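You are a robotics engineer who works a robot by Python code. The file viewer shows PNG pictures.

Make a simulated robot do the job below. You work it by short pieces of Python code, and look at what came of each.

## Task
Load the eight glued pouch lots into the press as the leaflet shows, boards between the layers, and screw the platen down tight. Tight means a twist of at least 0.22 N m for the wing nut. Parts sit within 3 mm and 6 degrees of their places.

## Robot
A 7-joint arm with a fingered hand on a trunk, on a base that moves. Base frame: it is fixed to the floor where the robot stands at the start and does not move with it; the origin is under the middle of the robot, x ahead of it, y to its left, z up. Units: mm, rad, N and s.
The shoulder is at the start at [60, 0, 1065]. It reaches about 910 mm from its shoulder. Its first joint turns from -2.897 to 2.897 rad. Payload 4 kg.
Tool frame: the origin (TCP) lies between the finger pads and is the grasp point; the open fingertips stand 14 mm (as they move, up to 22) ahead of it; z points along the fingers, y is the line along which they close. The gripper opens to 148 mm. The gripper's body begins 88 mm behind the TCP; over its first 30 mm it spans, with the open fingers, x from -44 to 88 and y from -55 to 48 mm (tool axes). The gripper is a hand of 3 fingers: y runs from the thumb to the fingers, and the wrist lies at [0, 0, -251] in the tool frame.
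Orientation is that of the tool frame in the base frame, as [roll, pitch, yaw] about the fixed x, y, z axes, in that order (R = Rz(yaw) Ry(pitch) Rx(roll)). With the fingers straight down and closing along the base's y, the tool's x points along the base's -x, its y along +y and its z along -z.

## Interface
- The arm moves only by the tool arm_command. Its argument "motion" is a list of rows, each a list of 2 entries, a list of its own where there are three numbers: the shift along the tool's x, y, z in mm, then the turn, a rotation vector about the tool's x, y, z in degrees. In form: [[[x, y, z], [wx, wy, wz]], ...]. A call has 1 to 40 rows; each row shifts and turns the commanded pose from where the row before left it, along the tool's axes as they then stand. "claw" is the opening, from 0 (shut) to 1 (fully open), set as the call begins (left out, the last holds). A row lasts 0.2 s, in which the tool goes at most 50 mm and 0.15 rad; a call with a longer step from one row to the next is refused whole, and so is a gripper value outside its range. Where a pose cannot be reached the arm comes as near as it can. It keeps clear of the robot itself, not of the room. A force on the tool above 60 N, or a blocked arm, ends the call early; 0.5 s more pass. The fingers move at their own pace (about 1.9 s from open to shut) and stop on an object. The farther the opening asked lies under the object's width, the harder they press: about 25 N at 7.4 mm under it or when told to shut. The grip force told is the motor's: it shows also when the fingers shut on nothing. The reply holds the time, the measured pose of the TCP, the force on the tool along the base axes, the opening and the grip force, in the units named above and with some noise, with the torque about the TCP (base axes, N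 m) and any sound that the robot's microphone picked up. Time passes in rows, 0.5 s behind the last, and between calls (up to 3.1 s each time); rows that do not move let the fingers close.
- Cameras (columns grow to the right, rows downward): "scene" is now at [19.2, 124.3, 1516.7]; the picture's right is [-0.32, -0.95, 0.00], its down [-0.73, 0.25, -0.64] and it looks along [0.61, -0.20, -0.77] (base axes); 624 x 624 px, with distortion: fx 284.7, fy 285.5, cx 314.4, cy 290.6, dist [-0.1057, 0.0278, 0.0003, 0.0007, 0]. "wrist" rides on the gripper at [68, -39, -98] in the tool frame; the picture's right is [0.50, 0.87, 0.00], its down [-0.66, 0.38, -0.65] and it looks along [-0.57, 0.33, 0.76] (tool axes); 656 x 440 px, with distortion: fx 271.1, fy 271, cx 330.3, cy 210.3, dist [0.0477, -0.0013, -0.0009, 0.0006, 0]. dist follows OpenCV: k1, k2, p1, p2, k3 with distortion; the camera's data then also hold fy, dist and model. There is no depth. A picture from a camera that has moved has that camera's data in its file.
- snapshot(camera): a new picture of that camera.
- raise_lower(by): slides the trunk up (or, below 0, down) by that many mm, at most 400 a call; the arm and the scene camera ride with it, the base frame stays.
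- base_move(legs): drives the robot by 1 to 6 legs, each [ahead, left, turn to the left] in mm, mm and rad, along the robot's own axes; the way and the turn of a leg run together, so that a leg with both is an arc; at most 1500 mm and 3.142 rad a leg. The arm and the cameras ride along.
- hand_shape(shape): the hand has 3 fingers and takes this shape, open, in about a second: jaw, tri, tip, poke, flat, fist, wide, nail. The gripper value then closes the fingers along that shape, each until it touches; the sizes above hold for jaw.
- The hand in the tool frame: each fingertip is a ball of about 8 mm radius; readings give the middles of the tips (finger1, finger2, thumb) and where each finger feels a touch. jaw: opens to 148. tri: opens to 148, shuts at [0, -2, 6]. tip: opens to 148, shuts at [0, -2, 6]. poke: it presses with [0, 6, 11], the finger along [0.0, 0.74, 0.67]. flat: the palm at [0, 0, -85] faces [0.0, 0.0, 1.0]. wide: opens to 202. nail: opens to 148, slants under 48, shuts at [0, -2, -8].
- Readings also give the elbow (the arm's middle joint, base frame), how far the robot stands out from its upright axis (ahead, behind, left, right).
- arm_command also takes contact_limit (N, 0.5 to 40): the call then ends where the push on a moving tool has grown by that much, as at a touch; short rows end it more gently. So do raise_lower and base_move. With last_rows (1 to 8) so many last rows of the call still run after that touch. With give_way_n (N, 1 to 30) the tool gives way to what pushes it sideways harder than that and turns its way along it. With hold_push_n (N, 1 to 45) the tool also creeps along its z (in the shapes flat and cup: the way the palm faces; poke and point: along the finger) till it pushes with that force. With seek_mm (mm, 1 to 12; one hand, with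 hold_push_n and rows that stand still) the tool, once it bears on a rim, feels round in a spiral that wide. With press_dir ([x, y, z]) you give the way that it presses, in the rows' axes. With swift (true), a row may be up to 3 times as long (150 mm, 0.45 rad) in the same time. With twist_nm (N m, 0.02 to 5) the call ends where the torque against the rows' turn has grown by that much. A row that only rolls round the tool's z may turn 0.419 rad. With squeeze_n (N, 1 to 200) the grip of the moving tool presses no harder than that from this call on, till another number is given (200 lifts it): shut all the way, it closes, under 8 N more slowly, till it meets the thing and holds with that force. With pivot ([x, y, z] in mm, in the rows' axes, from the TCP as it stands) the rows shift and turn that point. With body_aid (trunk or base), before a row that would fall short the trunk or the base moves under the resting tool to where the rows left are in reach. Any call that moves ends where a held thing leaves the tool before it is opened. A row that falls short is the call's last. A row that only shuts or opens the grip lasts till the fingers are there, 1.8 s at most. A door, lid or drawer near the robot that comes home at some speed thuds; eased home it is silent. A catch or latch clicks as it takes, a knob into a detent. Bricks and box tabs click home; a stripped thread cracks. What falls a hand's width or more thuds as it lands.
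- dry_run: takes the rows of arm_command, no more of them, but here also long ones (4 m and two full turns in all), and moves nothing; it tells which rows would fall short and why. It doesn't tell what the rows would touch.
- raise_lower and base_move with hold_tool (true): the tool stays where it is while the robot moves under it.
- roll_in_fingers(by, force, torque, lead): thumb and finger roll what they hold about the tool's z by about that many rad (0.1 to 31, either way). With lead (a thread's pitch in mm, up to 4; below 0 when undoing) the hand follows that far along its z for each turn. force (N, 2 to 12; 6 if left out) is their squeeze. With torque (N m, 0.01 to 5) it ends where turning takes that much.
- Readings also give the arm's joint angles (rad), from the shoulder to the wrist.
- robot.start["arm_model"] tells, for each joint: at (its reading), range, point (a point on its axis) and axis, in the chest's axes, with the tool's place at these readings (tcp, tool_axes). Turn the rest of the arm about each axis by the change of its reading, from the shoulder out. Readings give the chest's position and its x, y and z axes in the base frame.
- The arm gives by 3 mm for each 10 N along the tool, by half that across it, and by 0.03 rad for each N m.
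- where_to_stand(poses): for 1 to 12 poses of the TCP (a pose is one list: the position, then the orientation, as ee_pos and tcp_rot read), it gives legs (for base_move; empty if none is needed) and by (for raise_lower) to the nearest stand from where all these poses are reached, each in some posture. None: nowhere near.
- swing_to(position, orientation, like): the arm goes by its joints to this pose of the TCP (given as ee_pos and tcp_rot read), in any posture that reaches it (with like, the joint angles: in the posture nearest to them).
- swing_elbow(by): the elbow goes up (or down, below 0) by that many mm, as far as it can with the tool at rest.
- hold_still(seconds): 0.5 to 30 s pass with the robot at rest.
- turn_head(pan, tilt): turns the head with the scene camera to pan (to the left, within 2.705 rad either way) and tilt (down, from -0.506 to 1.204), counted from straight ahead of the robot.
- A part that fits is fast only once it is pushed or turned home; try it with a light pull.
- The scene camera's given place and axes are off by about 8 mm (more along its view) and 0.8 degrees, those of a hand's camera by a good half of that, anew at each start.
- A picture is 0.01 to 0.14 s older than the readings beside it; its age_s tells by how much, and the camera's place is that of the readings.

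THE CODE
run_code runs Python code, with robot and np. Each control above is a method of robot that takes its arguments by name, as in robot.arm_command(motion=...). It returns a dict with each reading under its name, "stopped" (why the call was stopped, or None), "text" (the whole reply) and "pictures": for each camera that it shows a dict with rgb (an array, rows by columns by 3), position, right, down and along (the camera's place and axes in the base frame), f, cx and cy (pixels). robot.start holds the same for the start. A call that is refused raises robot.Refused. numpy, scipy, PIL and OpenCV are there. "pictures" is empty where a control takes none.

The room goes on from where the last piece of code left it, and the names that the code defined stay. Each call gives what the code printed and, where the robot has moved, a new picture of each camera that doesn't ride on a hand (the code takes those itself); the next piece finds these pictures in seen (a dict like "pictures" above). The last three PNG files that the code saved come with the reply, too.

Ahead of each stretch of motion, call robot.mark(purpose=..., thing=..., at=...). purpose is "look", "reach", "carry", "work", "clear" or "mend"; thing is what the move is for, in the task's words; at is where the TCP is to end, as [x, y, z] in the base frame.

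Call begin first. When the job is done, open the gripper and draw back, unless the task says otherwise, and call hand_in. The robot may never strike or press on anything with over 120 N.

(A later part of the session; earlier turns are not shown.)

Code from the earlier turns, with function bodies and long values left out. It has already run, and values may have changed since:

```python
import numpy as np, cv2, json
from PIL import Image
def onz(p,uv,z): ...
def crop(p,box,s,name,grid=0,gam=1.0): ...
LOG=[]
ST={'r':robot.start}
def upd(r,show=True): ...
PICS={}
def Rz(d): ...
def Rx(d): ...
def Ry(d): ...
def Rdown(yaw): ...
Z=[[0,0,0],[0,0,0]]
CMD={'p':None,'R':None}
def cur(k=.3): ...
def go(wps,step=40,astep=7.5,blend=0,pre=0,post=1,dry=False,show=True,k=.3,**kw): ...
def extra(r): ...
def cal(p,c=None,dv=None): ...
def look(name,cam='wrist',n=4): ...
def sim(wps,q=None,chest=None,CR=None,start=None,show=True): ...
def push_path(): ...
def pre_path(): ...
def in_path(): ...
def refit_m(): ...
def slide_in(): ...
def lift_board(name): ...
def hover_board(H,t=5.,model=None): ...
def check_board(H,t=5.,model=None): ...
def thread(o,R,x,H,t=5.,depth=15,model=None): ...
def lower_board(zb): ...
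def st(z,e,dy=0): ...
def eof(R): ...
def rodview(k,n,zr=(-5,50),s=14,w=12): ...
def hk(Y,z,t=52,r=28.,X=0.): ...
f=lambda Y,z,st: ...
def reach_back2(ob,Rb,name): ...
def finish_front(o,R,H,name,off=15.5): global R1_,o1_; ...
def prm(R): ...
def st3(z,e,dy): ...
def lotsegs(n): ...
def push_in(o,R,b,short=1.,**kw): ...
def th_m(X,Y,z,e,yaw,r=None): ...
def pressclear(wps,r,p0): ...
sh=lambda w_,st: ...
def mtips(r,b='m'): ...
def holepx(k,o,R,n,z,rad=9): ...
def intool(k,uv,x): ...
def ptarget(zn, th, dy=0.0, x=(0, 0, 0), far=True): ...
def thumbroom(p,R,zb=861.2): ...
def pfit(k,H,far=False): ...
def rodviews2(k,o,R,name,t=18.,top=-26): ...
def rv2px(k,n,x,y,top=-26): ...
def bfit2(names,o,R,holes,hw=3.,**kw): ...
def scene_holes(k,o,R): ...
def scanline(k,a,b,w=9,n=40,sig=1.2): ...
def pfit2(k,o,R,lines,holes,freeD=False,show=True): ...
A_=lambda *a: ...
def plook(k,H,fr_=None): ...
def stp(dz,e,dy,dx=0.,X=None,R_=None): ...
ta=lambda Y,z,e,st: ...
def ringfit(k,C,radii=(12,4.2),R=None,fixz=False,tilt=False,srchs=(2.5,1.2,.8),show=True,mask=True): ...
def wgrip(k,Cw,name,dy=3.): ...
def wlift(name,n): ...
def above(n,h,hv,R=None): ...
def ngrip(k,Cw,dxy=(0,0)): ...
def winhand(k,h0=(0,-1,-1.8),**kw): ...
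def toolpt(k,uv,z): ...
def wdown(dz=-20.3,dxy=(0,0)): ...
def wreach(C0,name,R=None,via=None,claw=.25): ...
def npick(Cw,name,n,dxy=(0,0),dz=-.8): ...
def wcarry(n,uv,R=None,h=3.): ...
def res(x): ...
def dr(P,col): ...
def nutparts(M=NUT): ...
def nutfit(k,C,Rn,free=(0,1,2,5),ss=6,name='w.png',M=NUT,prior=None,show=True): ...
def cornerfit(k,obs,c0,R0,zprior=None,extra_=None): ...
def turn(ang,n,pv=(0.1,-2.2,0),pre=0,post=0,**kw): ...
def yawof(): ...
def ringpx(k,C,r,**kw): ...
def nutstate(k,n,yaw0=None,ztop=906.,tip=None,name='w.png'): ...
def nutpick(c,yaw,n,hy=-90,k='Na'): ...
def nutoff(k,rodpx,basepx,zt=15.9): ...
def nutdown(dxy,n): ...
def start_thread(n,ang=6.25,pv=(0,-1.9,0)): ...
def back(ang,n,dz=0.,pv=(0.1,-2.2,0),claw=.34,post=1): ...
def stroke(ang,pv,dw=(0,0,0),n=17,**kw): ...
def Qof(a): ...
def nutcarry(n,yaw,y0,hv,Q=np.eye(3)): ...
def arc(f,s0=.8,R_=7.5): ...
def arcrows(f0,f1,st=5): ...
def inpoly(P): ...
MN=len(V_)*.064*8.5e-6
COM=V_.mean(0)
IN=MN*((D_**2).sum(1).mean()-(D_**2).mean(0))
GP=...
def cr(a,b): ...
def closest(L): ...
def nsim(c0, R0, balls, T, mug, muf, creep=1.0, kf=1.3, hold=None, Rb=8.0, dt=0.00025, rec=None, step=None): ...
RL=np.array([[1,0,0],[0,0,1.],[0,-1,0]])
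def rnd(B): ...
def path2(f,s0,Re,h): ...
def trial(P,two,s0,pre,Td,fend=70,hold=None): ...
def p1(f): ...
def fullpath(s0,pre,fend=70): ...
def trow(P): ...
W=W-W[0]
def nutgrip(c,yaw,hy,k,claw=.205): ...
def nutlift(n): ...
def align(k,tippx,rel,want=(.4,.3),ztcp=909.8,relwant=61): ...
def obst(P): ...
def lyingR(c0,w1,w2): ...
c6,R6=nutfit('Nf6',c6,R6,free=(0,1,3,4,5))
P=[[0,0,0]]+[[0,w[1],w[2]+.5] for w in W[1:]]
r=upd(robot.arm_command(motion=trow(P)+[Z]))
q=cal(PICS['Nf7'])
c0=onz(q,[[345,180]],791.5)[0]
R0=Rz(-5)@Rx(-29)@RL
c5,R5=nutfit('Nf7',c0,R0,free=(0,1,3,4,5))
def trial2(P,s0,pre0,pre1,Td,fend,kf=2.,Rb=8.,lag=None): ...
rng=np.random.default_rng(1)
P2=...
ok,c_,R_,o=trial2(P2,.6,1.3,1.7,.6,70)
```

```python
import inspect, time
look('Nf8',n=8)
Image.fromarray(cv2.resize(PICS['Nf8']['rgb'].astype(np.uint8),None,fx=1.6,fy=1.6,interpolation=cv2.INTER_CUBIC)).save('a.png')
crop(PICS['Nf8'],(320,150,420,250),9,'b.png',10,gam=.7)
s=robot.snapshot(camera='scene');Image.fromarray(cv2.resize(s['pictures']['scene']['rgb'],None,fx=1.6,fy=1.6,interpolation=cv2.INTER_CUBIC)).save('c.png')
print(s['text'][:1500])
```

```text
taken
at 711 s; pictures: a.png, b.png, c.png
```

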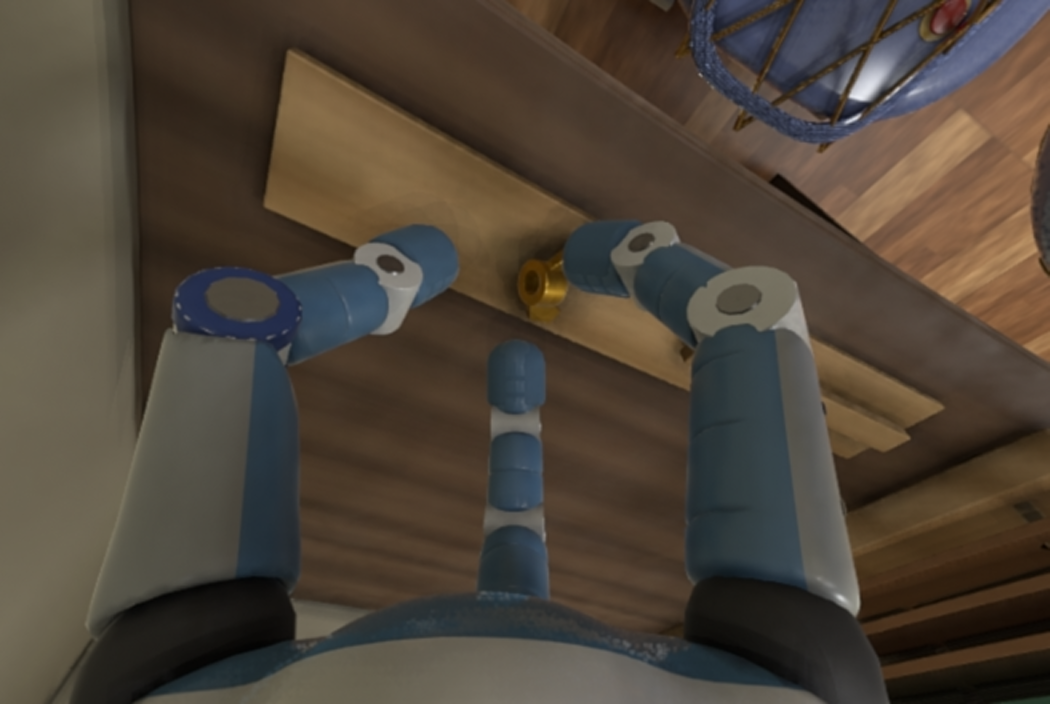

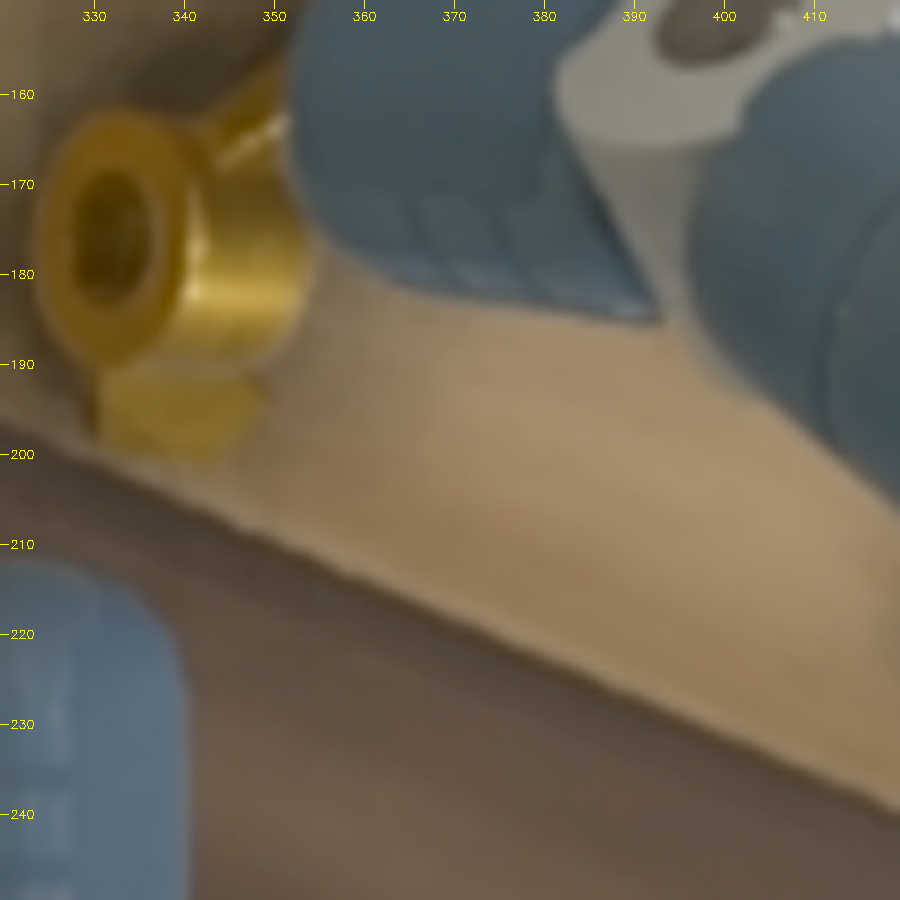

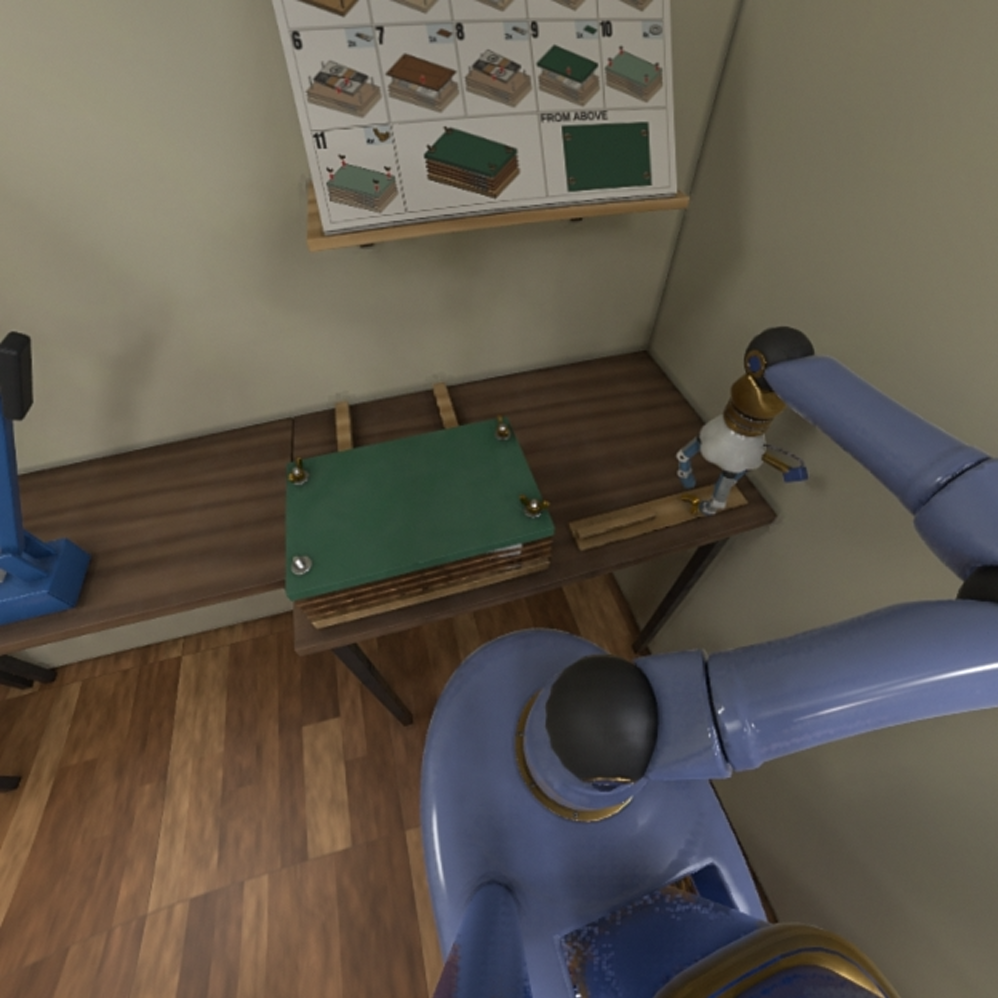

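```python
print(len(LOG))
for i,l in list(enumerate(LOG))[-34:]:
    print(i,round(l.get('time',0),1),np.round(l['ee_pos'],1).tolist(),'F',l['wrist_force'],'w',l['width'],'tips',l.get('fingertips'),l.get('touch'),l['stopped'])
print(LOG[-1]['text'])
print(COM,MN,IN); print({k:(v.min(0),v.max(0)) for k,v in P2.items()})
print(list(PICS)[-30:])
```

```text
297
263 0 [667.7, 259.3, 941.9] F [0.2, -0.6, 0.4] w 43.9 tips [[25.7, 15.2, 5.8], [-26.1, 14.7, 5.4], [-0.4, -29.2, 6.4]] None None
264 0 [517.3, -342.3, 824.6] F [-0.6, 0.1, 0.1] w 29.1 tips [[20.0, 10.7, 6.1], [-20.8, 11.1, 6.3], [-0.3, -24.4, 6.2]] None None
265 0 [521.0, -342.4, 801.5] F [0.9, 0.1, 0.2] w 29.1 tips [[20.0, 10.7, 6.1], [-20.8, 11.1, 6.3], [-0.3, -24.4, 6.2]] None None
266 0 [521.1, -342.2, 801.7] F [0.2, 0.3, 0.2] w 10.0 tips [[10.0, 7.3, 6.5], [-11.7, 8.6, 6.5], [0.4, -13.8, 7.9]] [[5.8, 3.4, 7.0], [-7.8, 4.3, 5.9], [-2.1, -9.0, 7.3]] None
267 0 [519.9, -339.9, 827.0] F [-0.6, 0.3, -0.8] w 9.2 tips [[10.2, 5.7, 6.1], [-11.8, 6.9, 6.2], [0.4, -13.8, 7.9]] [[5.9, 3.2, 6.2], [-8.4, 3.3, 7.1], [-1.2, -9.5, 8.0]] None
268 0 [521.5, -332.7, 861.9] F [-0.4, -0.1, -0.1] w 0.1 tips [[7.3, 3.8, 6.9], [-7.5, 3.8, 6.1], [-0.3, -7.3, 6.7]] None stopped in row 5: the held thing left the tool; the commanded pose is now the measured one
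269 0 [507.8, -269.9, 823.5] F [-0.1, 0.7, 0.0] w 35.9 tips [[23.2, 13.5, 5.7], [-22.6, 12.5, 5.9], [0.4, -26.0, 6.0]] None None
270 0 [512.0, -269.1, 814.0] F [0.4, 0.3, 0.8] w 36.9 tips [[23.2, 13.5, 5.7], [-22.6, 12.5, 5.9], [0.4, -26.0, 6.0]] [None, None, [0.4, -25.7, 12.5]] stopped in row 7: the force on the tool changed by as much as was asked; the commanded pose now lies on the row's line, as far along as the tool got
271 0 [516.5, -278.3, 808.9] F [-0.3, 0.6, -0.2] w 37.3 tips [[23.2, 13.5, 5.7], [-22.6, 12.5, 5.9], [0.4, -26.0, 6.0]] None None
272 0 [505.3, -263.5, 819.3] F [0.5, 0.7, 0.6] w 37.3 tips [[23.2, 13.5, 5.7], [-22.6, 12.5, 5.9], [0.4, -26.0, 6.0]] None None
273 0 [508.3, -270.5, 814.5] F [0.1, -0.2, 1.2] w 36.1 tips [[23.2, 13.5, 5.7], [-22.6, 12.5, 5.9], [0.4, -26.0, 6.0]] [None, None, [0.6, -24.1, 13.0]] None
274 0 [524.4, -295.8, 819.5] F [0.5, 0.6, 0.0] w 36.5 tips [[23.2, 13.5, 5.7], [-22.6, 12.5, 5.9], [0.2, -26.8, 5.7]] None None
275 0 [527.1, -299.3, 801.0] F [-0.2, -0.4, 0.3] w 29.2 tips [[20.4, 11.3, 6.2], [-19.3, 10.6, 5.8], [0.2, -23.1, 6.5]] [[19.0, 9.9, 15.0], None, None] stopped in row 5: the force on the tool changed by as much as was asked; the commanded pose now lies on the row's line, as far along as the tool got
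276 0 [527.1, -299.7, 801.0] F [-0.6, -0.8, 2.7] w 10.9 tips [[11.9, 7.5, 5.9], [-10.6, 6.8, 5.6], [0.1, -14.7, 5.8]] [[6.5, 4.5, 5.7], [-7.3, 4.4, 6.0], [-0.2, -10.6, 8.2]] None
277 0 [525.9, -300.2, 815.7] F [-1.0, 0.4, -0.2] w 11.0 tips [[11.3, 5.6, 6.5], [-10.6, 6.8, 5.6], [0.1, -14.7, 5.8]] [[6.4, 3.4, 6.3], [-7.0, 3.9, 5.5], [-1.3, -10.2, 6.6]] None
278 0 [662.7, -30.8, 928.4] F [0.1, -0.3, -0.5] w 9.9 tips [[11.3, 5.6, 6.5], [-11.3, 6.4, 6.3], [0.0, -15.1, 7.8]] [[8.0, 3.2, 5.9], [-6.4, 3.3, 6.2], [0.6, -10.0, 6.3]] None
279 0 [662.1, -31.8, 914.4] F [-1.2, 1.3, 0.4] w 11.0 tips [[10.8, 7.6, 6.6], [-11.3, 6.4, 6.3], [-0.3, -15.2, 6.5]] [[7.2, 3.2, 5.6], [-6.8, 3.2, 6.1], [0.4, -9.3, 6.5]] stopped in row 8: the force on the tool changed by as much as was asked; the commanded pose now lies on the row's line, as far along as the tool got
280 0 [662.4, -30.8, 911.3] F [-0.7, -2.8, 1.5] w 10.5 tips [[10.1, 6.0, 6.1], [-10.9, 6.8, 6.7], [-0.3, -15.2, 6.5]] [[5.9, 2.8, 6.0], [-9.5, 2.6, 6.0], [-1.1, -9.3, 6.3]] None
281 0 [663.8, -31.0, 913.5] F [-0.7, -1.3, -4.3] w 10.9 tips [[11.1, 7.1, 5.6], [-10.9, 6.8, 6.7], [-0.4, -13.9, 5.7]] [[5.1, 4.0, 6.4], [-8.8, 2.8, 6.1], [-0.9, -9.4, 5.4]] None
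282 0 [662.7, -31.0, 912.3] F [0.5, 0.7, -0.1] w 50.3 tips [[29.9, 16.9, 5.9], [-28.5, 15.7, 6.1], [0.7, -32.7, 5.4]] None None
283 0 [661.0, -31.2, 909.5] F [-0.5, -4.7, -0.2] w 13.1 tips [[9.6, 5.5, 6.0], [-9.4, 6.4, 4.8], [0.3, -15.7, 4.8]] [[4.9, 2.7, 6.4], [-9.4, 2.8, 5.3], [-1.7, -10.8, 4.7]] None
284 0 [660.8, -29.1, 909.4] F [-0.3, -0.7, 0.1] w 50.3 tips [[29.3, 17.0, 5.9], [-29.6, 16.8, 6.3], [0.0, -32.1, 6.4]] None None
285 0 [666.4, -28.4, 911.0] F [-0.1, -0.1, 0.1] w 50.3 tips [[29.3, 17.0, 5.9], [-29.6, 16.8, 6.3], [0.0, -32.1, 6.4]] None None
286 0 [664.8, -26.5, 910.9] F [-1.9, 7.1, -0.2] w 7.6 tips [[14.1, 7.6, 5.9], [-9.8, 5.4, 5.8], [0.2, -10.3, 6.0]] [[9.9, 4.0, 5.7], [-3.7, 4.8, 5.8], [2.8, -8.1, 5.9]] None
287 0 [665.7, -26.6, 908.8] F [0.8, -0.3, -0.5] w 44.5 tips [[26.6, 14.7, 6.2], [-25.6, 14.8, 6.3], [0.1, -30.0, 5.8]] None None
288 0 [657.0, -36.0, 942.9] F [0.7, -0.3, 0.2] w 44.2 tips [[26.1, 15.0, 6.6], [-25.6, 14.8, 6.3], [0.1, -30.0, 5.8]] None None
289 0 [516.8, -381.7, 828.9] F [-0.4, -0.7, -0.9] w 30.3 tips [[20.7, 12.2, 7.2], [-20.2, 11.0, 6.2], [0.5, -23.3, 5.5]] None None
290 0 [520.7, -392.0, 805.0] F [-0.1, -1.2, 0.5] w 30.3 tips [[20.7, 12.2, 7.2], [-20.2, 11.0, 6.2], [0.5, -23.3, 5.5]] None None
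291 0 [519.2, -355.5, 802.1] F [-0.3, 0.9, 0.6] w 19.0 tips [[15.9, 9.0, 5.9], [-16.0, 9.5, 5.8], [0.2, -18.9, 6.3]] None None
292 0 [518.8, -306.2, 802.4] F [0.1, 0.0, -0.2] w 19.0 tips [[15.9, 9.0, 5.9], [-16.0, 9.5, 5.8], [0.2, -18.9, 6.3]] None None
293 0 [522.5, -279.3, 823.3] F [0.0, 0.0, -0.5] w 34.8 tips [[22.6, 13.0, 6.6], [-23.1, 13.2, 6.0], [-0.1, -26.3, 6.4]] None None
294 0 [523.4, -290.1, 813.4] F [-0.4, 0.0, 0.4] w 35.7 tips [[22.6, 13.0, 6.6], [-23.1, 13.2, 6.0], [-0.2, -25.0, 6.1]] [None, None, [1.0, -25.9, 13.7]] None
295 0 [519.0, -289.9, 813.0] F [-0.3, -0.5, 2.5] w 35.5 tips [[22.6, 13.0, 6.6], [-23.1, 13.2, 6.0], [-0.2, -25.0, 6.1]] [None, None, [0.8, -25.3, 13.8]] None
296 0 [517.9, -317.4, 819.9] F [0.5, 1.9, -0.6] w 37.1 tips [[22.6, 13.0, 6.6], [-23.1, 13.2, 6.0], [-0.5, -27.3, 5.4]] None None
clock: 711.4
ee_pos: [517.9, -317.4, 819.9]
tcp_rot: [3.139, -0.002, 3.101]
wrist_force: [0.5, 1.9, -0.6]
wrist_torque: [0.01, -0.01, 0.03]
width: 37.1
gripper_force: 0.0
shape: jaw
fingertips: [[22.6, 13.0, 6.6], [-23.1, 13.2, 6.0], [-0.5, -27.3, 5.4]]
joint angles: [-1.192, -1.047, -1.48, 1.941, -1.049, 1.464, -1.545]
elbow: [196.1, -282.4, 1089.9]
joints allow a turn about the tool's z of: [5.236, -1.571]
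trunk travel left (down, up): [-352.0, 238.0]
robot x, y, heading: [204.9, 1.4, -0.004]
stands out: [372.0, 323.0, 317.0, 387.0]
chest position: [207.6, 1.3, 917.4]
chest axes: [[1.0, -0.0002, 0.0001], [0.0002, 1.0, 0.0001], [-0.0001, -0.0001, 1.0]]
head pan, tilt: [-0.325, 0.876]
[ 0.    0.   -2.23] 0.01827296 [0.67 1.82 1.59]
{'mg': (np.float64(0.25390050573174144), np.float64(0.7894054598906813)), 'mf': (np.float64(0.3046596760863847), np.float64(1.0969129520949024)), 'cp': (np.float64(1.0463273182952069), np.float64(14.96048275183923)), 'e': (array([-1.15, -1.15, -0.6 ]), array([1.11, 1.12, 0.58])), 'roll': (np.float64(-14.766675536516814), np.float64(15.733958272462871))}
['Wg1', 'S', 'Sn', 'Na', 'Ng', 'Nb', 'Nc', 'Nd', 'Ne', 'Nf', 'Ng2', 'Nh', 'Ni', 'Nh2', 'Ni2', 'Nr1', 'Nd2', 'Nr2', 'Sf', 'Nf1', 'Nf2', 'Nf3', 'Nf4', 'Nf5', 'Nf6', 'Nf7', 'Npre', 'Sx', 'Nr3', 'Nf8']
at 711 s; pictures: none, as the robot has not moved
```

```python
import os
print(os.cpu_count(),len(GP),len(P2['mg']))
rng=np.random.default_rng(5)
def samp(B):
    return dict(mg=rng.uniform(.3,1.,B),mf=rng.uniform(.45,1.3,B),cp=np.exp(rng.uniform(np.log(.5),np.log(12),B)),e=rng.uniform(-1,1,(B,3))*[1.3,1.5,.6],roll=rng.uniform(-15,15,B),g=rng.uniform(1,3,B))
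def trial3(P,W,s0,pre0,Fh=None,kf=2.2,tail=.45,label=''):
    # W: rows (y,z) offsets (z down) from the preloaded start
    B=len(P['mg']);W=np.array(W,float);ts=.55+.2*np.arange(len(W))
    def balls(t):
        a=np.array([0,-9.7+s0+np.interp(t,ts,W[:,0]),23.4-pre0-np.interp(t,ts,W[:,1])+(pre0+.3)*max(0,1-t/.08)]);return (a+P['e']*[1,1,min(1,t/.08)])[:,None]
    st={'lo':np.zeros(B)}
    def hold(t,F):
        if t<.45: return 0*F
        v=P['g']*(Fh-F);v=np.where(F<.3,np.maximum(v,8),v)
        z=23.4-pre0-np.interp(t,ts,W[:,1])-st['lo'];v=np.where(z<7,np.minimum(v,0),v);st['lo']+=v*2.5e-4;return v
    R0=np.array([Ry(a)@RL for a in P['roll']])
    t0=time.time();c_,R_,o,dz,Fm=nsim(np.array([0,0,7.7]),R0,balls,ts[-1]+tail,P['mg'],P['mf'],P['cp'],kf=kf,hold=hold if Fh else None,rec=.05)
    ok=R_[:,2,2]>.9;d=np.linalg.norm(c_[:,:2]-[0,-10],axis=1);back_=(~ok)&(R_[:,1,2]>.6)
    print(label,'s0',s0,'pre',pre0,'Fh',Fh,'ok %.2f back %.2f'%(ok.mean(),back_.mean()),'Fmax %.1f/%.1f'%(np.median(Fm),Fm.max()),'slide %.0f/%.0f'%(np.median(d),d.max()),'t %.0f'%(time.time()-t0),flush=True)
    return ok,c_,R_,o
P3=samp(60)
Wold=[[0,0],[0,.5],[-6.4,.7],[-13,2.3],[-19.5,5.6],[-27.5,1.6],[-29.5,-7.4]]
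a=trial3(P3,Wold,.3,1.,label='failed one')
```

```text
2 52 64
failed one s0 0.3 pre 1.0 Fh None ok 0.97 back 0.03 Fmax 2.2/3.3 slide 8/14 t 12
at 711 s; pictures: none, as the robot has not moved
```

```python
GP0=GP+COM;COM0=COM.copy()
def setcom(z):
    global COM,GP
    COM=np.array([0,0,z]);GP=GP0-COM
def arcW(s0,Re,fend,n,more=0):
    F_=np.linspace(0,fend,n+1);A=np.array([path2(f,s0,Re,23.4) for f in F_]);return np.c_[A[:,1]-A[0,1],A[0,2]-A[:,2]+more*np.minimum(1,F_/45)]
for zc in(.5,):
    setcom(zc)
    a=trial3(P3,Wold,.3,1.,label='failed one zc%.1f'%zc)
    W=arcW(1.5,8,75,5,1.);W=np.r_[W,[W[-1]+[-8,-2]],[W[-1]+[-10,-12]]];print(W.round(1).tolist())
    a=trial3(P3,W,1.5,1.5,label='deep')
    W=arcW(1.5,8,80,10);W=np.r_[W,[W[-1]+[-4,0]],[W[-1]+[-8,0]]];print(W.round(1).tolist())
    a=trial3(P3,W,1.5,1.3,Fh=3.,label='hold')
```

```text
failed one zc0.5 s0 0.3 pre 1.0 Fh None ok 0.55 back 0.38 Fmax 2.1/3.2 slide 9/21 t 13
[[0.0, 0.0], [-4.1, 0.2], [-8.3, 1.0], [-12.5, 2.4], [-16.8, 4.1], [-21.0, 6.8], [-29.0, 4.8], [-31.0, -5.2]]
deep s0 1.5 pre 1.5 Fh None ok 0.83 back 0.12 Fmax 2.9/4.3 slide 7/24 t 13
[[0.0, 0.0], [-2.2, -0.1], [-4.4, -0.1], [-6.6, 0.0], [-8.8, 0.4], [-11.1, 0.9], [-13.4, 1.6], [-15.7, 2.6], [-18.0, 3.8], [-20.2, 5.2], [-22.3, 6.9], [-26.3, 6.9], [-30.3, 6.9]]
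hold s0 1.5 pre 1.3 Fh 3.0 ok 0.82 back 0.03 Fmax 2.9/3.9 slide 5/23 t 20
at 711 s; pictures: none, as the robot has not moved
```

```python
def show(a,P):
    ok,c_,R_,o=a
    for i in np.where(~ok)[0][:9]: print('  mg %.2f mf %.2f cp %.1f'%(P['mg'][i],P['mf'][i],P['cp'][i]),P['e'][i].round(1),'roll %.0f'%P['roll'][i],'ax',R_[i,:,2].round(2),'c',c_[i].round(0),'max %.0f'%o[:,i].max())
show(a,P3)
W=arcW(1.5,8,90,10);W=np.r_[W,[W[-1]+[-4,0]],[W[-1]+[-7,0]]]
a=trial3(P3,W,1.5,1.3,Fh=3.,label='hold90',tail=.7);show(a,P3)
W=arcW(1.5,8,85,6,1.5);W=np.r_[W,[W[-1]+[-8,0]],[W[-1]+[-10,-12]]];print(W.round(1).tolist())
a=trial3(P3,W,1.5,1.5,label='deep85',tail=.7);show(a,P3)
```

```text
mg 0.34 mf 0.54 cp 3.3 [-0.6 -0.   0.5] roll -14 ax [ 0.31  0.82 -0.49] c [ 8. 11.  7.] max 46
  mg 0.33 mf 0.77 cp 4.5 [ 1.1 -0.4 -0.4] roll -10 ax [ 0.76 -0.43 -0.49] c [ 20. -10.   7.] max 42
  mg 0.33 mf 1.13 cp 4.6 [-1.3 -1.3 -0.3] roll 9 ax [-0.73 -0.48 -0.49] c [-19. -13.   7.] max 35
  mg 0.34 mf 0.92 cp 9.9 [ 1.1  0.6 -0.3] roll -11 ax [-0.04 -0.87 -0.49] c [ 17. -18.   7.] max 27
  mg 0.31 mf 0.81 cp 8.0 [ 0.7 -0.5 -0.1] roll -9 ax [ 0.75 -0.45 -0.49] c [ 19. -11.   7.] max 36
  mg 0.30 mf 1.24 cp 5.0 [0.  0.2 0.1] roll 2 ax [ 0.64 -0.19  0.74] c [  6. -12.  12.] max 48
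  mg 0.44 mf 1.29 cp 2.4 [ 1.2 -1.1  0.3] roll 1 ax [ 0.66 -0.1   0.75] c [  5. -14.  12.] max 49
  mg 0.47 mf 0.54 cp 2.4 [ 1.2 -0.4  0.1] roll -15 ax [ 0.76  0.42 -0.49] c [14.  3.  7.] max 50
  mg 0.31 mf 1.18 cp 3.5 [ 0.2 -0.7  0.3] roll 12 ax [-0.64  0.59 -0.49] c [-14.   8.   7.] max 45
hold90 s0 1.5 pre 1.3 Fh 3.0 ok 0.83 back 0.07 Fmax 2.8/4.4 slide 6/23 t 21
  mg 0.34 mf 0.54 cp 3.3 [-0.6 -0.   0.5] roll -14 ax [ 0.29  0.82 -0.49] c [ 8. 11.  7.] max 46
  mg 0.33 mf 0.77 cp 4.5 [ 1.1 -0.4 -0.4] roll -10 ax [ 0.86 -0.14 -0.49] c [20. -6.  7.] max 44
  mg 0.33 mf 1.13 cp 4.6 [-1.3 -1.3 -0.3] roll 9 ax [-0.81 -0.34 -0.49] c [-19. -12.   7.] max 37
  mg 0.34 mf 0.92 cp 9.9 [ 1.1  0.6 -0.3] roll -11 ax [ 0.18  0.85 -0.49] c [-10.  10.   7.] max 37
  mg 0.31 mf 0.81 cp 8.0 [ 0.7 -0.5 -0.1] roll -9 ax [ 0.72 -0.49 -0.49] c [19. -9.  7.] max 38
  mg 0.30 mf 1.24 cp 5.0 [0.  0.2 0.1] roll 2 ax [ 0.64 -0.18  0.75] c [  6. -12.  12.] max 48
  mg 0.44 mf 1.29 cp 2.4 [ 1.2 -1.1  0.3] roll 1 ax [ 0.66 -0.1   0.74] c [  5. -14.  12.] max 49
  mg 0.47 mf 0.54 cp 2.4 [ 1.2 -0.4  0.1] roll -15 ax [ 0.74  0.47 -0.49] c [13.  3.  7.] max 52
  mg 0.31 mf 1.18 cp 3.5 [ 0.2 -0.7  0.3] roll 12 ax [-0.51  0.71 -0.49] c [-12.  10.   7.] max 45
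[[0.0, 0.0], [-3.9, 0.3], [-7.8, 1.2], [-11.8, 2.5], [-15.9, 4.2], [-19.9, 6.5], [-23.6, 9.5], [-31.6, 9.5], [-33.6, -2.5]]
deep85 s0 1.5 pre 1.5 Fh None ok 0.90 back 0.07 Fmax 3.1/4.8 slide 6/24 t 15
  mg 0.33 mf 1.13 cp 4.6 [-1.3 -1.3 -0.3] roll 9 ax [-0.55  0.68 -0.49] c [-12.   9.   7.] max 44
  mg 0.34 mf 0.92 cp 9.9 [ 1.1  0.6 -0.3] roll -11 ax [ 0.69  0.53 -0.49] c [10.  8.  7.] max 42
  mg 0.31 mf 0.81 cp 8.0 [ 0.7 -0.5 -0.1] roll -9 ax [ 0.34  0.8  -0.49] c [ 8. 13.  7.] max 44
  mg 0.30 mf 1.24 cp 5.0 [0.  0.2 0.1] roll 2 ax [ 0.59  0.65 -0.49] c [ 7. 13.  7.] max 50
  mg 0.44 mf 1.29 cp 2.4 [ 1.2 -1.1  0.3] roll 1 ax [ 0.68 -0.47  0.57] c [  6. -24.  12.] max 52
  mg 0.31 mf 1.18 cp 3.5 [ 0.2 -0.7  0.3] roll 12 ax [-0.35  0.8  -0.49] c [-8. 10.  7.] max 48
at 711 s; pictures: none, as the robot has not moved
```

```python
setcom(COM0[2])
c6,R6=nutfit('Nf8',c5,R5,free=(0,1,3,4,5),name='a.png')
p,R=PICS['Nf8']['tcp'],PICS['Nf8']['R']
ax=(R5[:,2]+R6[:,2])/2;cm=(c5+c6)/2;yaw=np.degrees(np.arctan2(ax[1],ax[0]));print('yaw',yaw,yawof(),cm)
Rg=Rdown(yaw);T=cm-Rg@[0.3,-22.3,28.2];print('target',T,'from',p)
```

```text
Nf8 nut [ 519.49 -301.99  791.5 ] yaw 0.2 axis [-0.03  0.9  -0.43] in tool [-1.86 15.97 28.33] axis t [0.06 0.9  0.43]
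yaw 91.84356052445372 87.7 [ 519.48 -301.98  791.5 ]
target [ 519.07 -279.68  819.7 ] from [ 517.07 -317.92  819.81]
at 711 s; pictures: a.png
```

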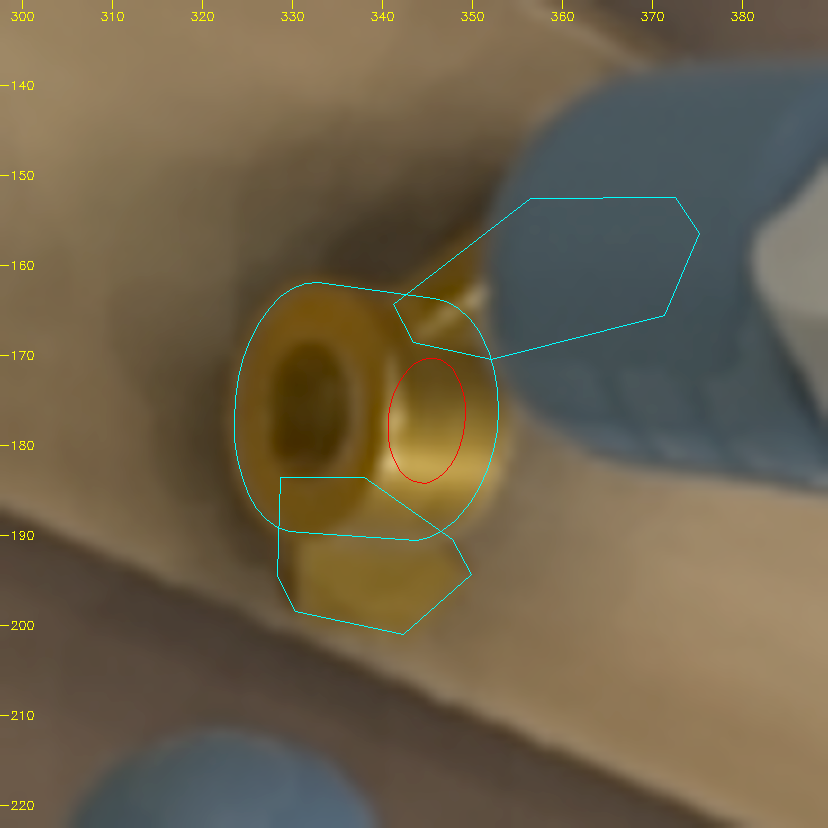

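```python
robot.mark(purpose='mend',thing='wing nut',at=T.round(1).tolist())
p,R=cur(0)
r=go([(p+(T-p)*.35+[0,0,2],Rdown(89.5),20),(p+(T-p)*.8+[0,0,1.5],Rg,20),(T,None,10)],k=0,post=1)
print(r['fingertips'],r.get('touch'))
look('Nf9',n=8);c7,R7=nutfit('Nf9',c6,R6,free=(0,1,3,4,5),name='a.png')
```

```text
pos [ 520.  -278.9  820.2] rpy [-3.136, -0.004, -3.112] F [0.5, 0.0, 1.4] T [-0.01, -0.01, -0.04] w 37.1 g 0.0 stop None
  true [ 521.06 -279.61  820.66] err [2.   0.07 0.96] [-0.3   0.02 -0.14] rows 4
  > joints allow a turn about the tool's z of: [5.236, -1.571]
[[22.6, 13.0, 6.6], [-23.1, 13.2, 6.0], [-0.5, -27.3, 5.4]] None
Nf9 nut [ 521.6  -301.17  791.5 ] yaw 0.7 axis [-0.01  0.88 -0.48] in tool [  0.09 -21.41  29.27] axis t [-0.02  0.88  0.47]
at 712 s; pictures: scene, a.png
```

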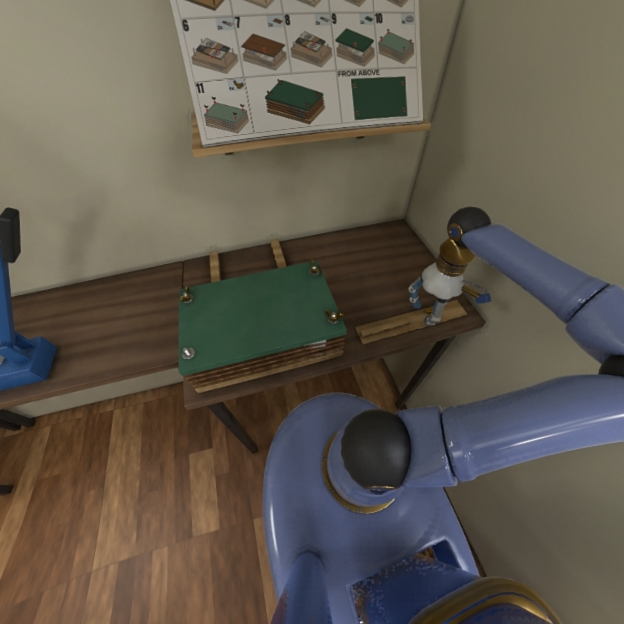

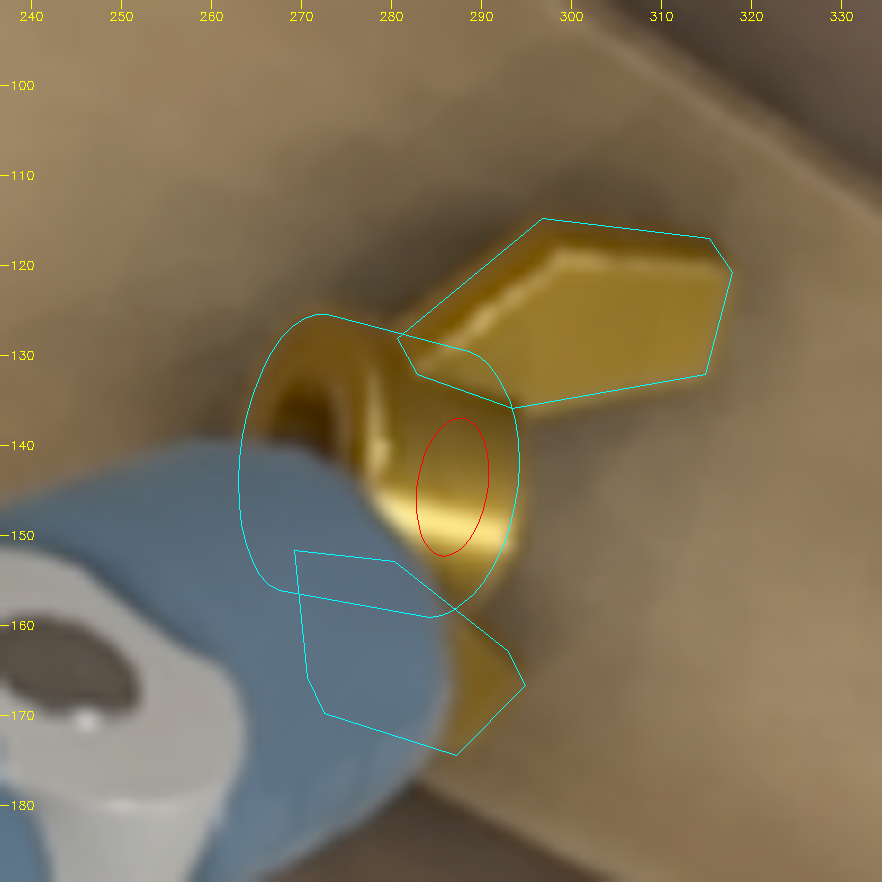

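```python
P=[[0,0,0],[-.1,1.3,2.3],[-.1,1.3,4.3],[-.1,-1.4,4.9],[-.1,-4.2,5.9],[-.1,-6.9,7.4]]
r=upd(robot.arm_command(motion=trow(P)+[Z]*2));CMD['p']=None;extra(r);print(r['fingertips'],r.get('touch'))
look('Nf10',n=8);c8,R8=nutfit('Nf10',np.r_[c7[0],c7[1]-3.7,792.],Rz(1)@RL,free=(0,1,3,4,5),name='a.png');print(PICS['Nf10']['tcp'])
```

```text
pos [ 521.1 -286.1  813.2] rpy [-3.137, -0.002, -3.11] F [-0.7, -0.8, 0.7] T [-0.03, 0.0, -0.01] w 36.8 g 0.1 stop None
  > mean force: [-0.22, -0.24, 0.93]
  > touch: [-, -, [1.8, -27.3, 12.7]]
  > joints allow a turn about the tool's z of: [5.236, -1.571]
[[22.6, 13.0, 6.6], [-23.1, 13.2, 6.0], [-0.5, -27.3, 5.4]] [None, None, [1.8, -27.3, 12.7]]
Nf10 nut [ 520.15 -303.72  792.  ] yaw 1.2 axis [-0.02  1.    0.02] in tool [  1.75 -17.66  21.5 ] axis t [-0.01  1.   -0.02]
[ 521.4  -285.97  813.46]
at 714 s; pictures: scene, a.png
```

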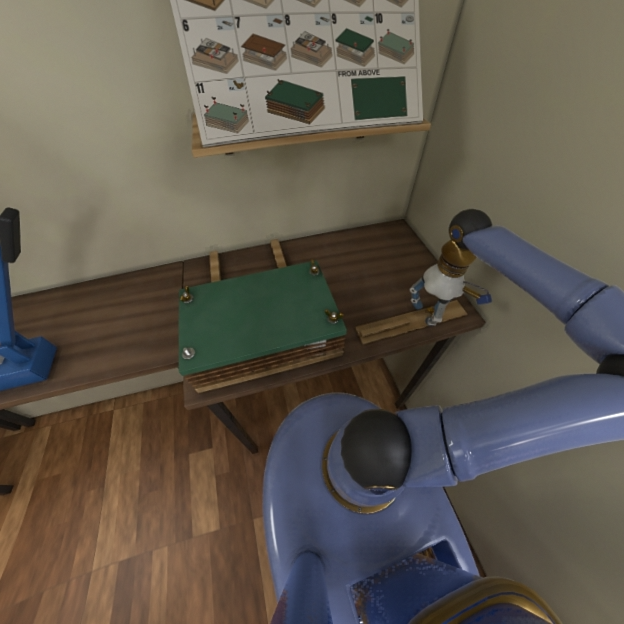

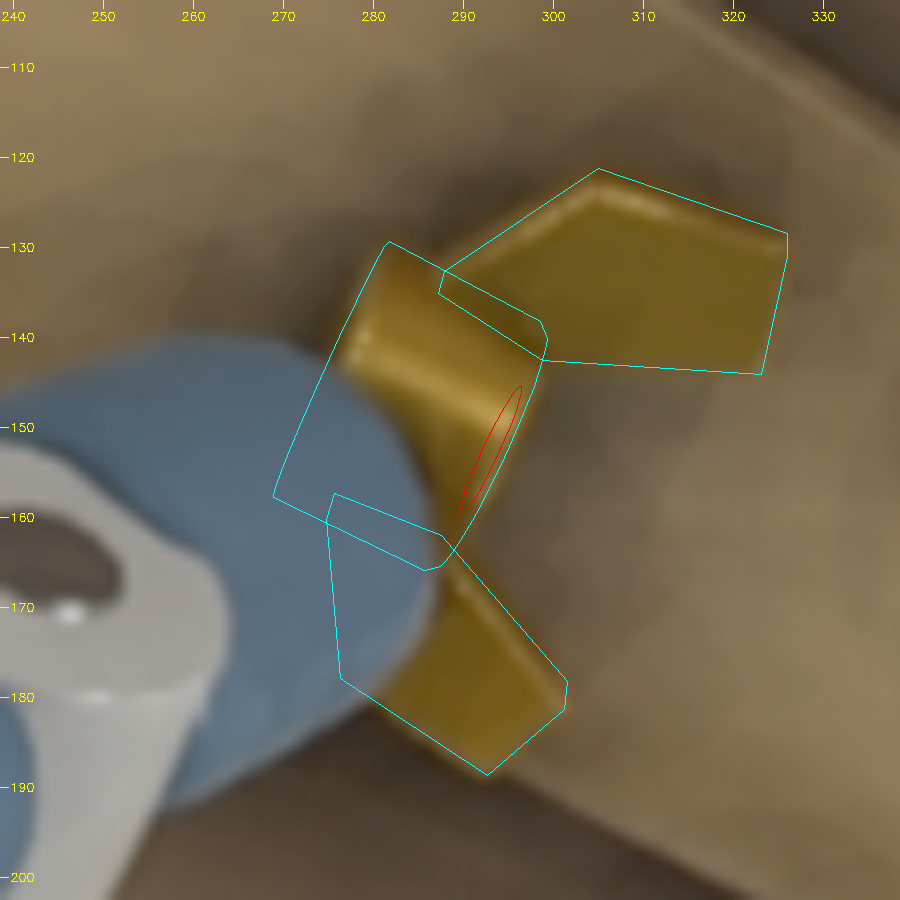

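```python
print(R8.round(2),'roll',np.degrees(np.arcsin(R8[2,0])))
def trial4(P,W,s0,pre0,x0,roll,kf=2.2,tail=.7,label=''):
    B=len(P['mg']);W=np.array(W,float);ts=.55+.2*np.arange(len(W))
    def balls(t):
        a=np.array([x0+np.interp(t,ts,W[:,0]),-9.7+s0+np.interp(t,ts,W[:,1]),23.3-pre0-np.interp(t,ts,W[:,2])+(pre0+.3)*max(0,1-t/.08)]);return (a+P['e']*[.6,.7,.5*min(1,t/.08)])[:,None]
    R0=np.array([Ry(roll+a*.15)@RL for a in P['roll']])
    c_,R_,o,dz,Fm=nsim(np.array([0,0,7.7]),R0,balls,ts[-1]+tail,P['mg'],P['mf'],P['cp'],kf=kf,rec=.05)
    ok=R_[:,2,2]>.9;d=np.linalg.norm(c_[:,:2]-[0,-10],axis=1);back_=(~ok)&(R_[:,1,2]>.6)
    print(label,'ok %.2f back %.2f'%(ok.mean(),back_.mean()),'Fmax %.1f/%.1f'%(np.median(Fm),Fm.max()),'slide %.0f/%.0f'%(np.median(d),d.max()),'yaw',np.percentile(np.degrees(np.arctan(R_[ok,1,0]/R_[ok,0,0])),[10,50,90]).round(0),flush=True)
    return ok,c_,R_,o
P4=samp(60);P4['mg']=rng.uniform(.42,1.,60);setcom(0.)
roll=-np.degrees(np.arcsin(R8[2,0]))
def mkW(dx,dx2=0):
    return [[0,0,0],[dx,0,1.],[dx+dx2*.2,-3.9,1.3],[dx+dx2*.4,-7.8,2.2],[dx+dx2*.6,-11.8,3.5],[dx+dx2*.8,-15.9,5.2],[dx+dx2,-19.9,7.5],[dx+dx2,-23.6,10.3],[dx+dx2,-31.6,10.3],[dx+dx2,-33.6,6]]
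for dx in(0,-1.5,-3):
    trial4(P4,mkW(dx),.9,.5,1.6,roll,label='dx %.1f'%dx)
```

```text
[[ 1.    0.07 -0.02]
 [ 0.02  0.02  1.  ]
 [ 0.07 -1.    0.02]] roll 4.143927357144903
dx 0.0 ok 0.95 back 0.02 Fmax 2.7/3.7 slide 7/18 yaw [-12.  -9.  -6.]
dx -1.5 ok 0.98 back 0.00 Fmax 2.9/3.9 slide 7/19 yaw [-18. -15. -12.]
dx -3.0 ok 1.00 back 0.00 Fmax 3.0/3.9 slide 7/8 yaw [-23. -20. -17.]
at 714 s; pictures: none, as the robot has not moved
```

```python
W=[[0,0,0],[1.5,0,1.],[1.5,-3.9,1.3],[1.5,-7.8,2.2],[1.5,-11.8,3.5],[1.5,-15.9,5.2],[1.5,-19.9,7.5],[1.5,-23.6,10.],[1.5,-30,9.5],[1.5,-31.5,-1]]
robot.mark(purpose='mend',thing='wing nut',at=[520,-317.5,814.4])
r=upd(robot.arm_command(motion=trow(W)+[Z]));CMD['p']=None;extra(r);print(r['fingertips'],r.get('touch'))
look('Nf11',n=8);crop(PICS['Nf11'],(260,115,390,245),7,'a.png',10,gam=.7);print(PICS['Nf11']['tcp'])
```

```text
pos [ 520.7 -318.4  813.9] rpy [-3.139, -0.002, -3.111] F [0.0, -0.1, 0.5] T [0.0, -0.01, 0.0] w 34.8 g 0.1 stop None
  > joints allow a turn about the tool's z of: [5.236, -1.396]
[[22.6, 13.0, 6.6], [-23.1, 13.2, 6.0], [0.1, -26.4, 7.3]] None
[ 519.81 -316.89  814.04]
at 716 s; pictures: scene, a.png
```

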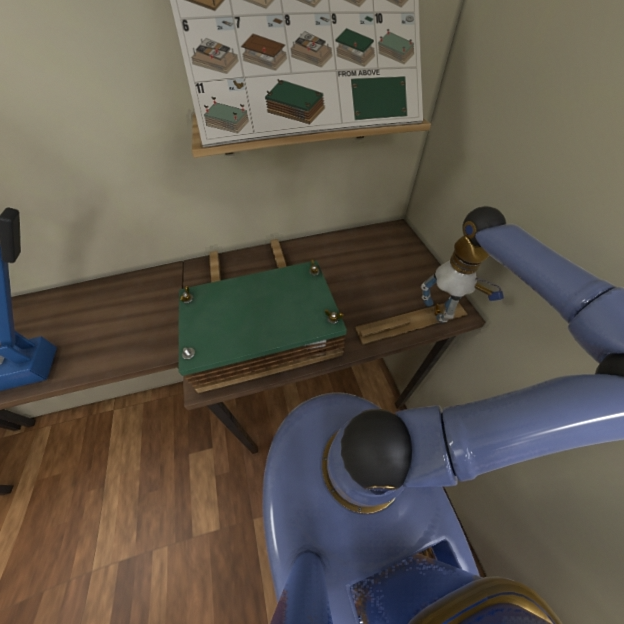

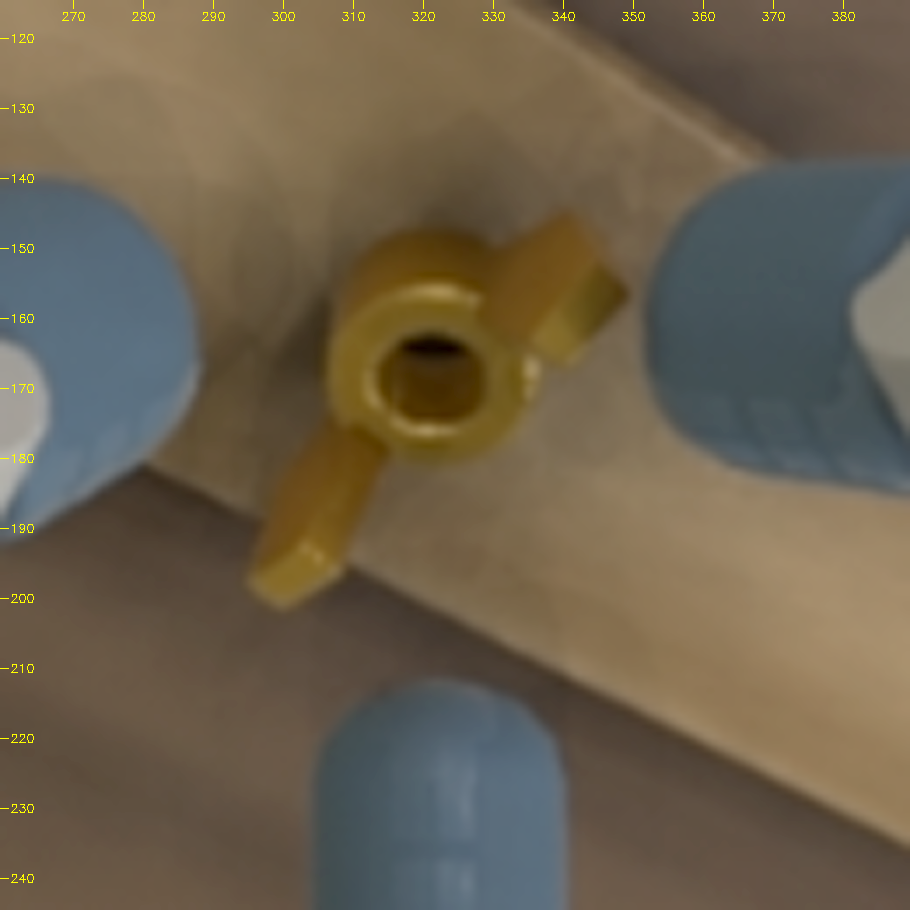

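```python
q=cal(PICS['Nf11']);c=onz(q,[(321.3,168.3)],794.2)[0];print(c)
c9,R9=nutfit('Nf11',c,Rz(-12),free=(0,1,5),name='a.png')
print(PICS['Nf11']['R'].T@(c-PICS['Nf11']['tcp']),yawof(),ST['r']['joint angles'])
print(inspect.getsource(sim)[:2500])
```

```text
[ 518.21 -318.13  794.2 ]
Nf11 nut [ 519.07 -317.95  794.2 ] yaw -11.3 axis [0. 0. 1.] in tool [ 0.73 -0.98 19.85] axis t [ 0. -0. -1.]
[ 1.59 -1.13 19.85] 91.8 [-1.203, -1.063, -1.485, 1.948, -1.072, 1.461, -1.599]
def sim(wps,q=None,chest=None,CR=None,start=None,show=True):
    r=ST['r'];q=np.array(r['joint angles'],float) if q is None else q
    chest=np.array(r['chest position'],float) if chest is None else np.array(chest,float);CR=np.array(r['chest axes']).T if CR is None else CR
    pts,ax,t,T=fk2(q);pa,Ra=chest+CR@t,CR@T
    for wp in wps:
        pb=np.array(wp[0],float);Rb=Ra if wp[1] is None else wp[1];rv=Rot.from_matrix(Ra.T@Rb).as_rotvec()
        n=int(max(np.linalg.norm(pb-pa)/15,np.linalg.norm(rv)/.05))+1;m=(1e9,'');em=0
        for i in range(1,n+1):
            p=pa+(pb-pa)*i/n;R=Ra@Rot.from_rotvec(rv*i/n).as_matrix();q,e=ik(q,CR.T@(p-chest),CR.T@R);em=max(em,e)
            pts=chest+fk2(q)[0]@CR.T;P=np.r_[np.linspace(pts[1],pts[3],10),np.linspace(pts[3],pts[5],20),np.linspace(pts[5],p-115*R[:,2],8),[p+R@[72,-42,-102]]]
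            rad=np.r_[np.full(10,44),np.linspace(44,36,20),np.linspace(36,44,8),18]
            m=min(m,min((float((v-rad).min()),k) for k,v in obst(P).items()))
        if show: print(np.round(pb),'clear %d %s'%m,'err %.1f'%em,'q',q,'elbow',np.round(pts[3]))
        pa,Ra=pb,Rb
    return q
at 716 s; pictures: a.png
```

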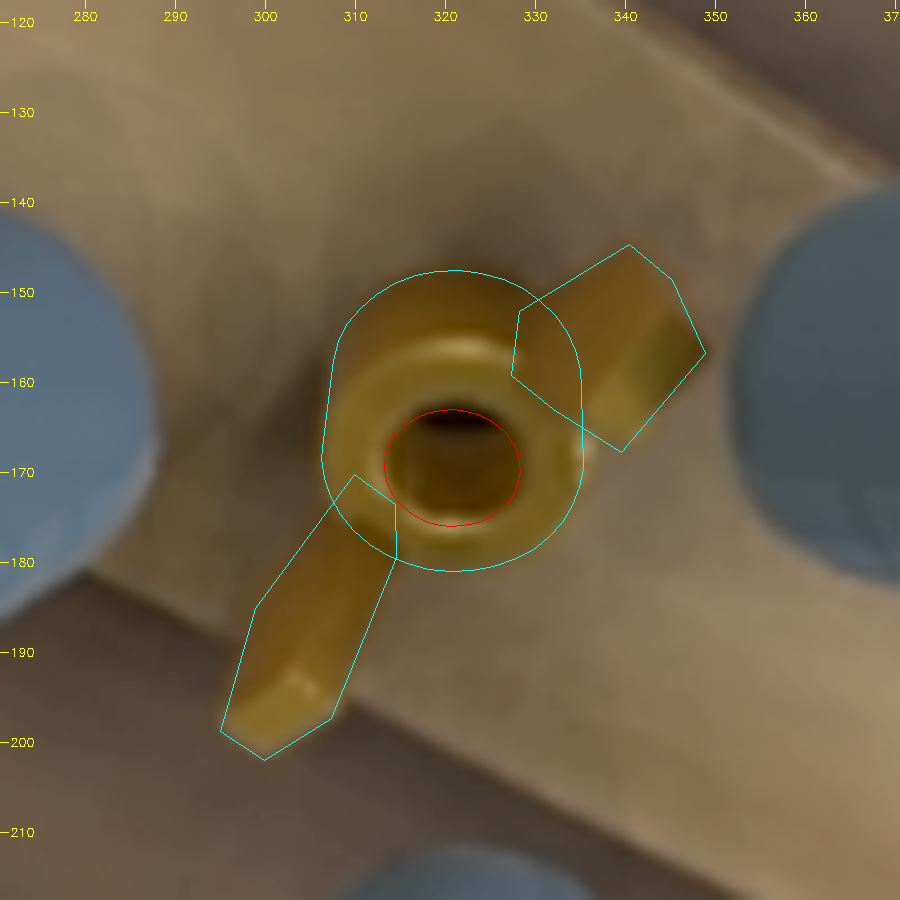

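```python
c=(c+c9)/2
robot.mark(purpose='reach',thing='wing nut',at=[518.9,-316.5,800.7])
nutgrip(c,-11.3,90,'Nf11',claw=.24)
print(ST['r']['fingertips'],ST['r'].get('touch'))
cc,RR=nutfit('Npre',c,Rz(-11.3),free=(0,1,5),name='a.png')
```

```text
move [ -0.85   0.42 -16.04]
pos [ 520.2 -319.4  798.9] rpy [3.136, -0.001, 2.952] F [-0.8, -0.1, 1.0] T [0.01, 0.03, 0.0] w 36.2 g 0.1 stop stopped in row 6: the force on the tool changed by as much as was asked; the commanded pose now lies on the row's line, as far along as the tool got
  true [ 520.49 -317.47  799.98] err [ 1.53 -1.    1.98] [ 0.24 -0.06  0.39] rows 6
  > joints allow a turn about the tool's z of: [5.061, -1.745]
  > stopped in row 6: the force on the tool changed by as much as was asked; the commanded pose now lies on the row's line, as far along as the tool got
[[21.7, 13.1, 6.2], [-21.6, 12.5, 6.1], [0.2, -26.3, 5.4]] None
Npre nut [ 519.89 -318.19  794.2 ] yaw -10.8 axis [0. 0. 1.] in tool [ 0.45 -0.84  5.78] axis t [-0.  0. -1.]
at 718 s; pictures: scene, w2.png, a.png
```

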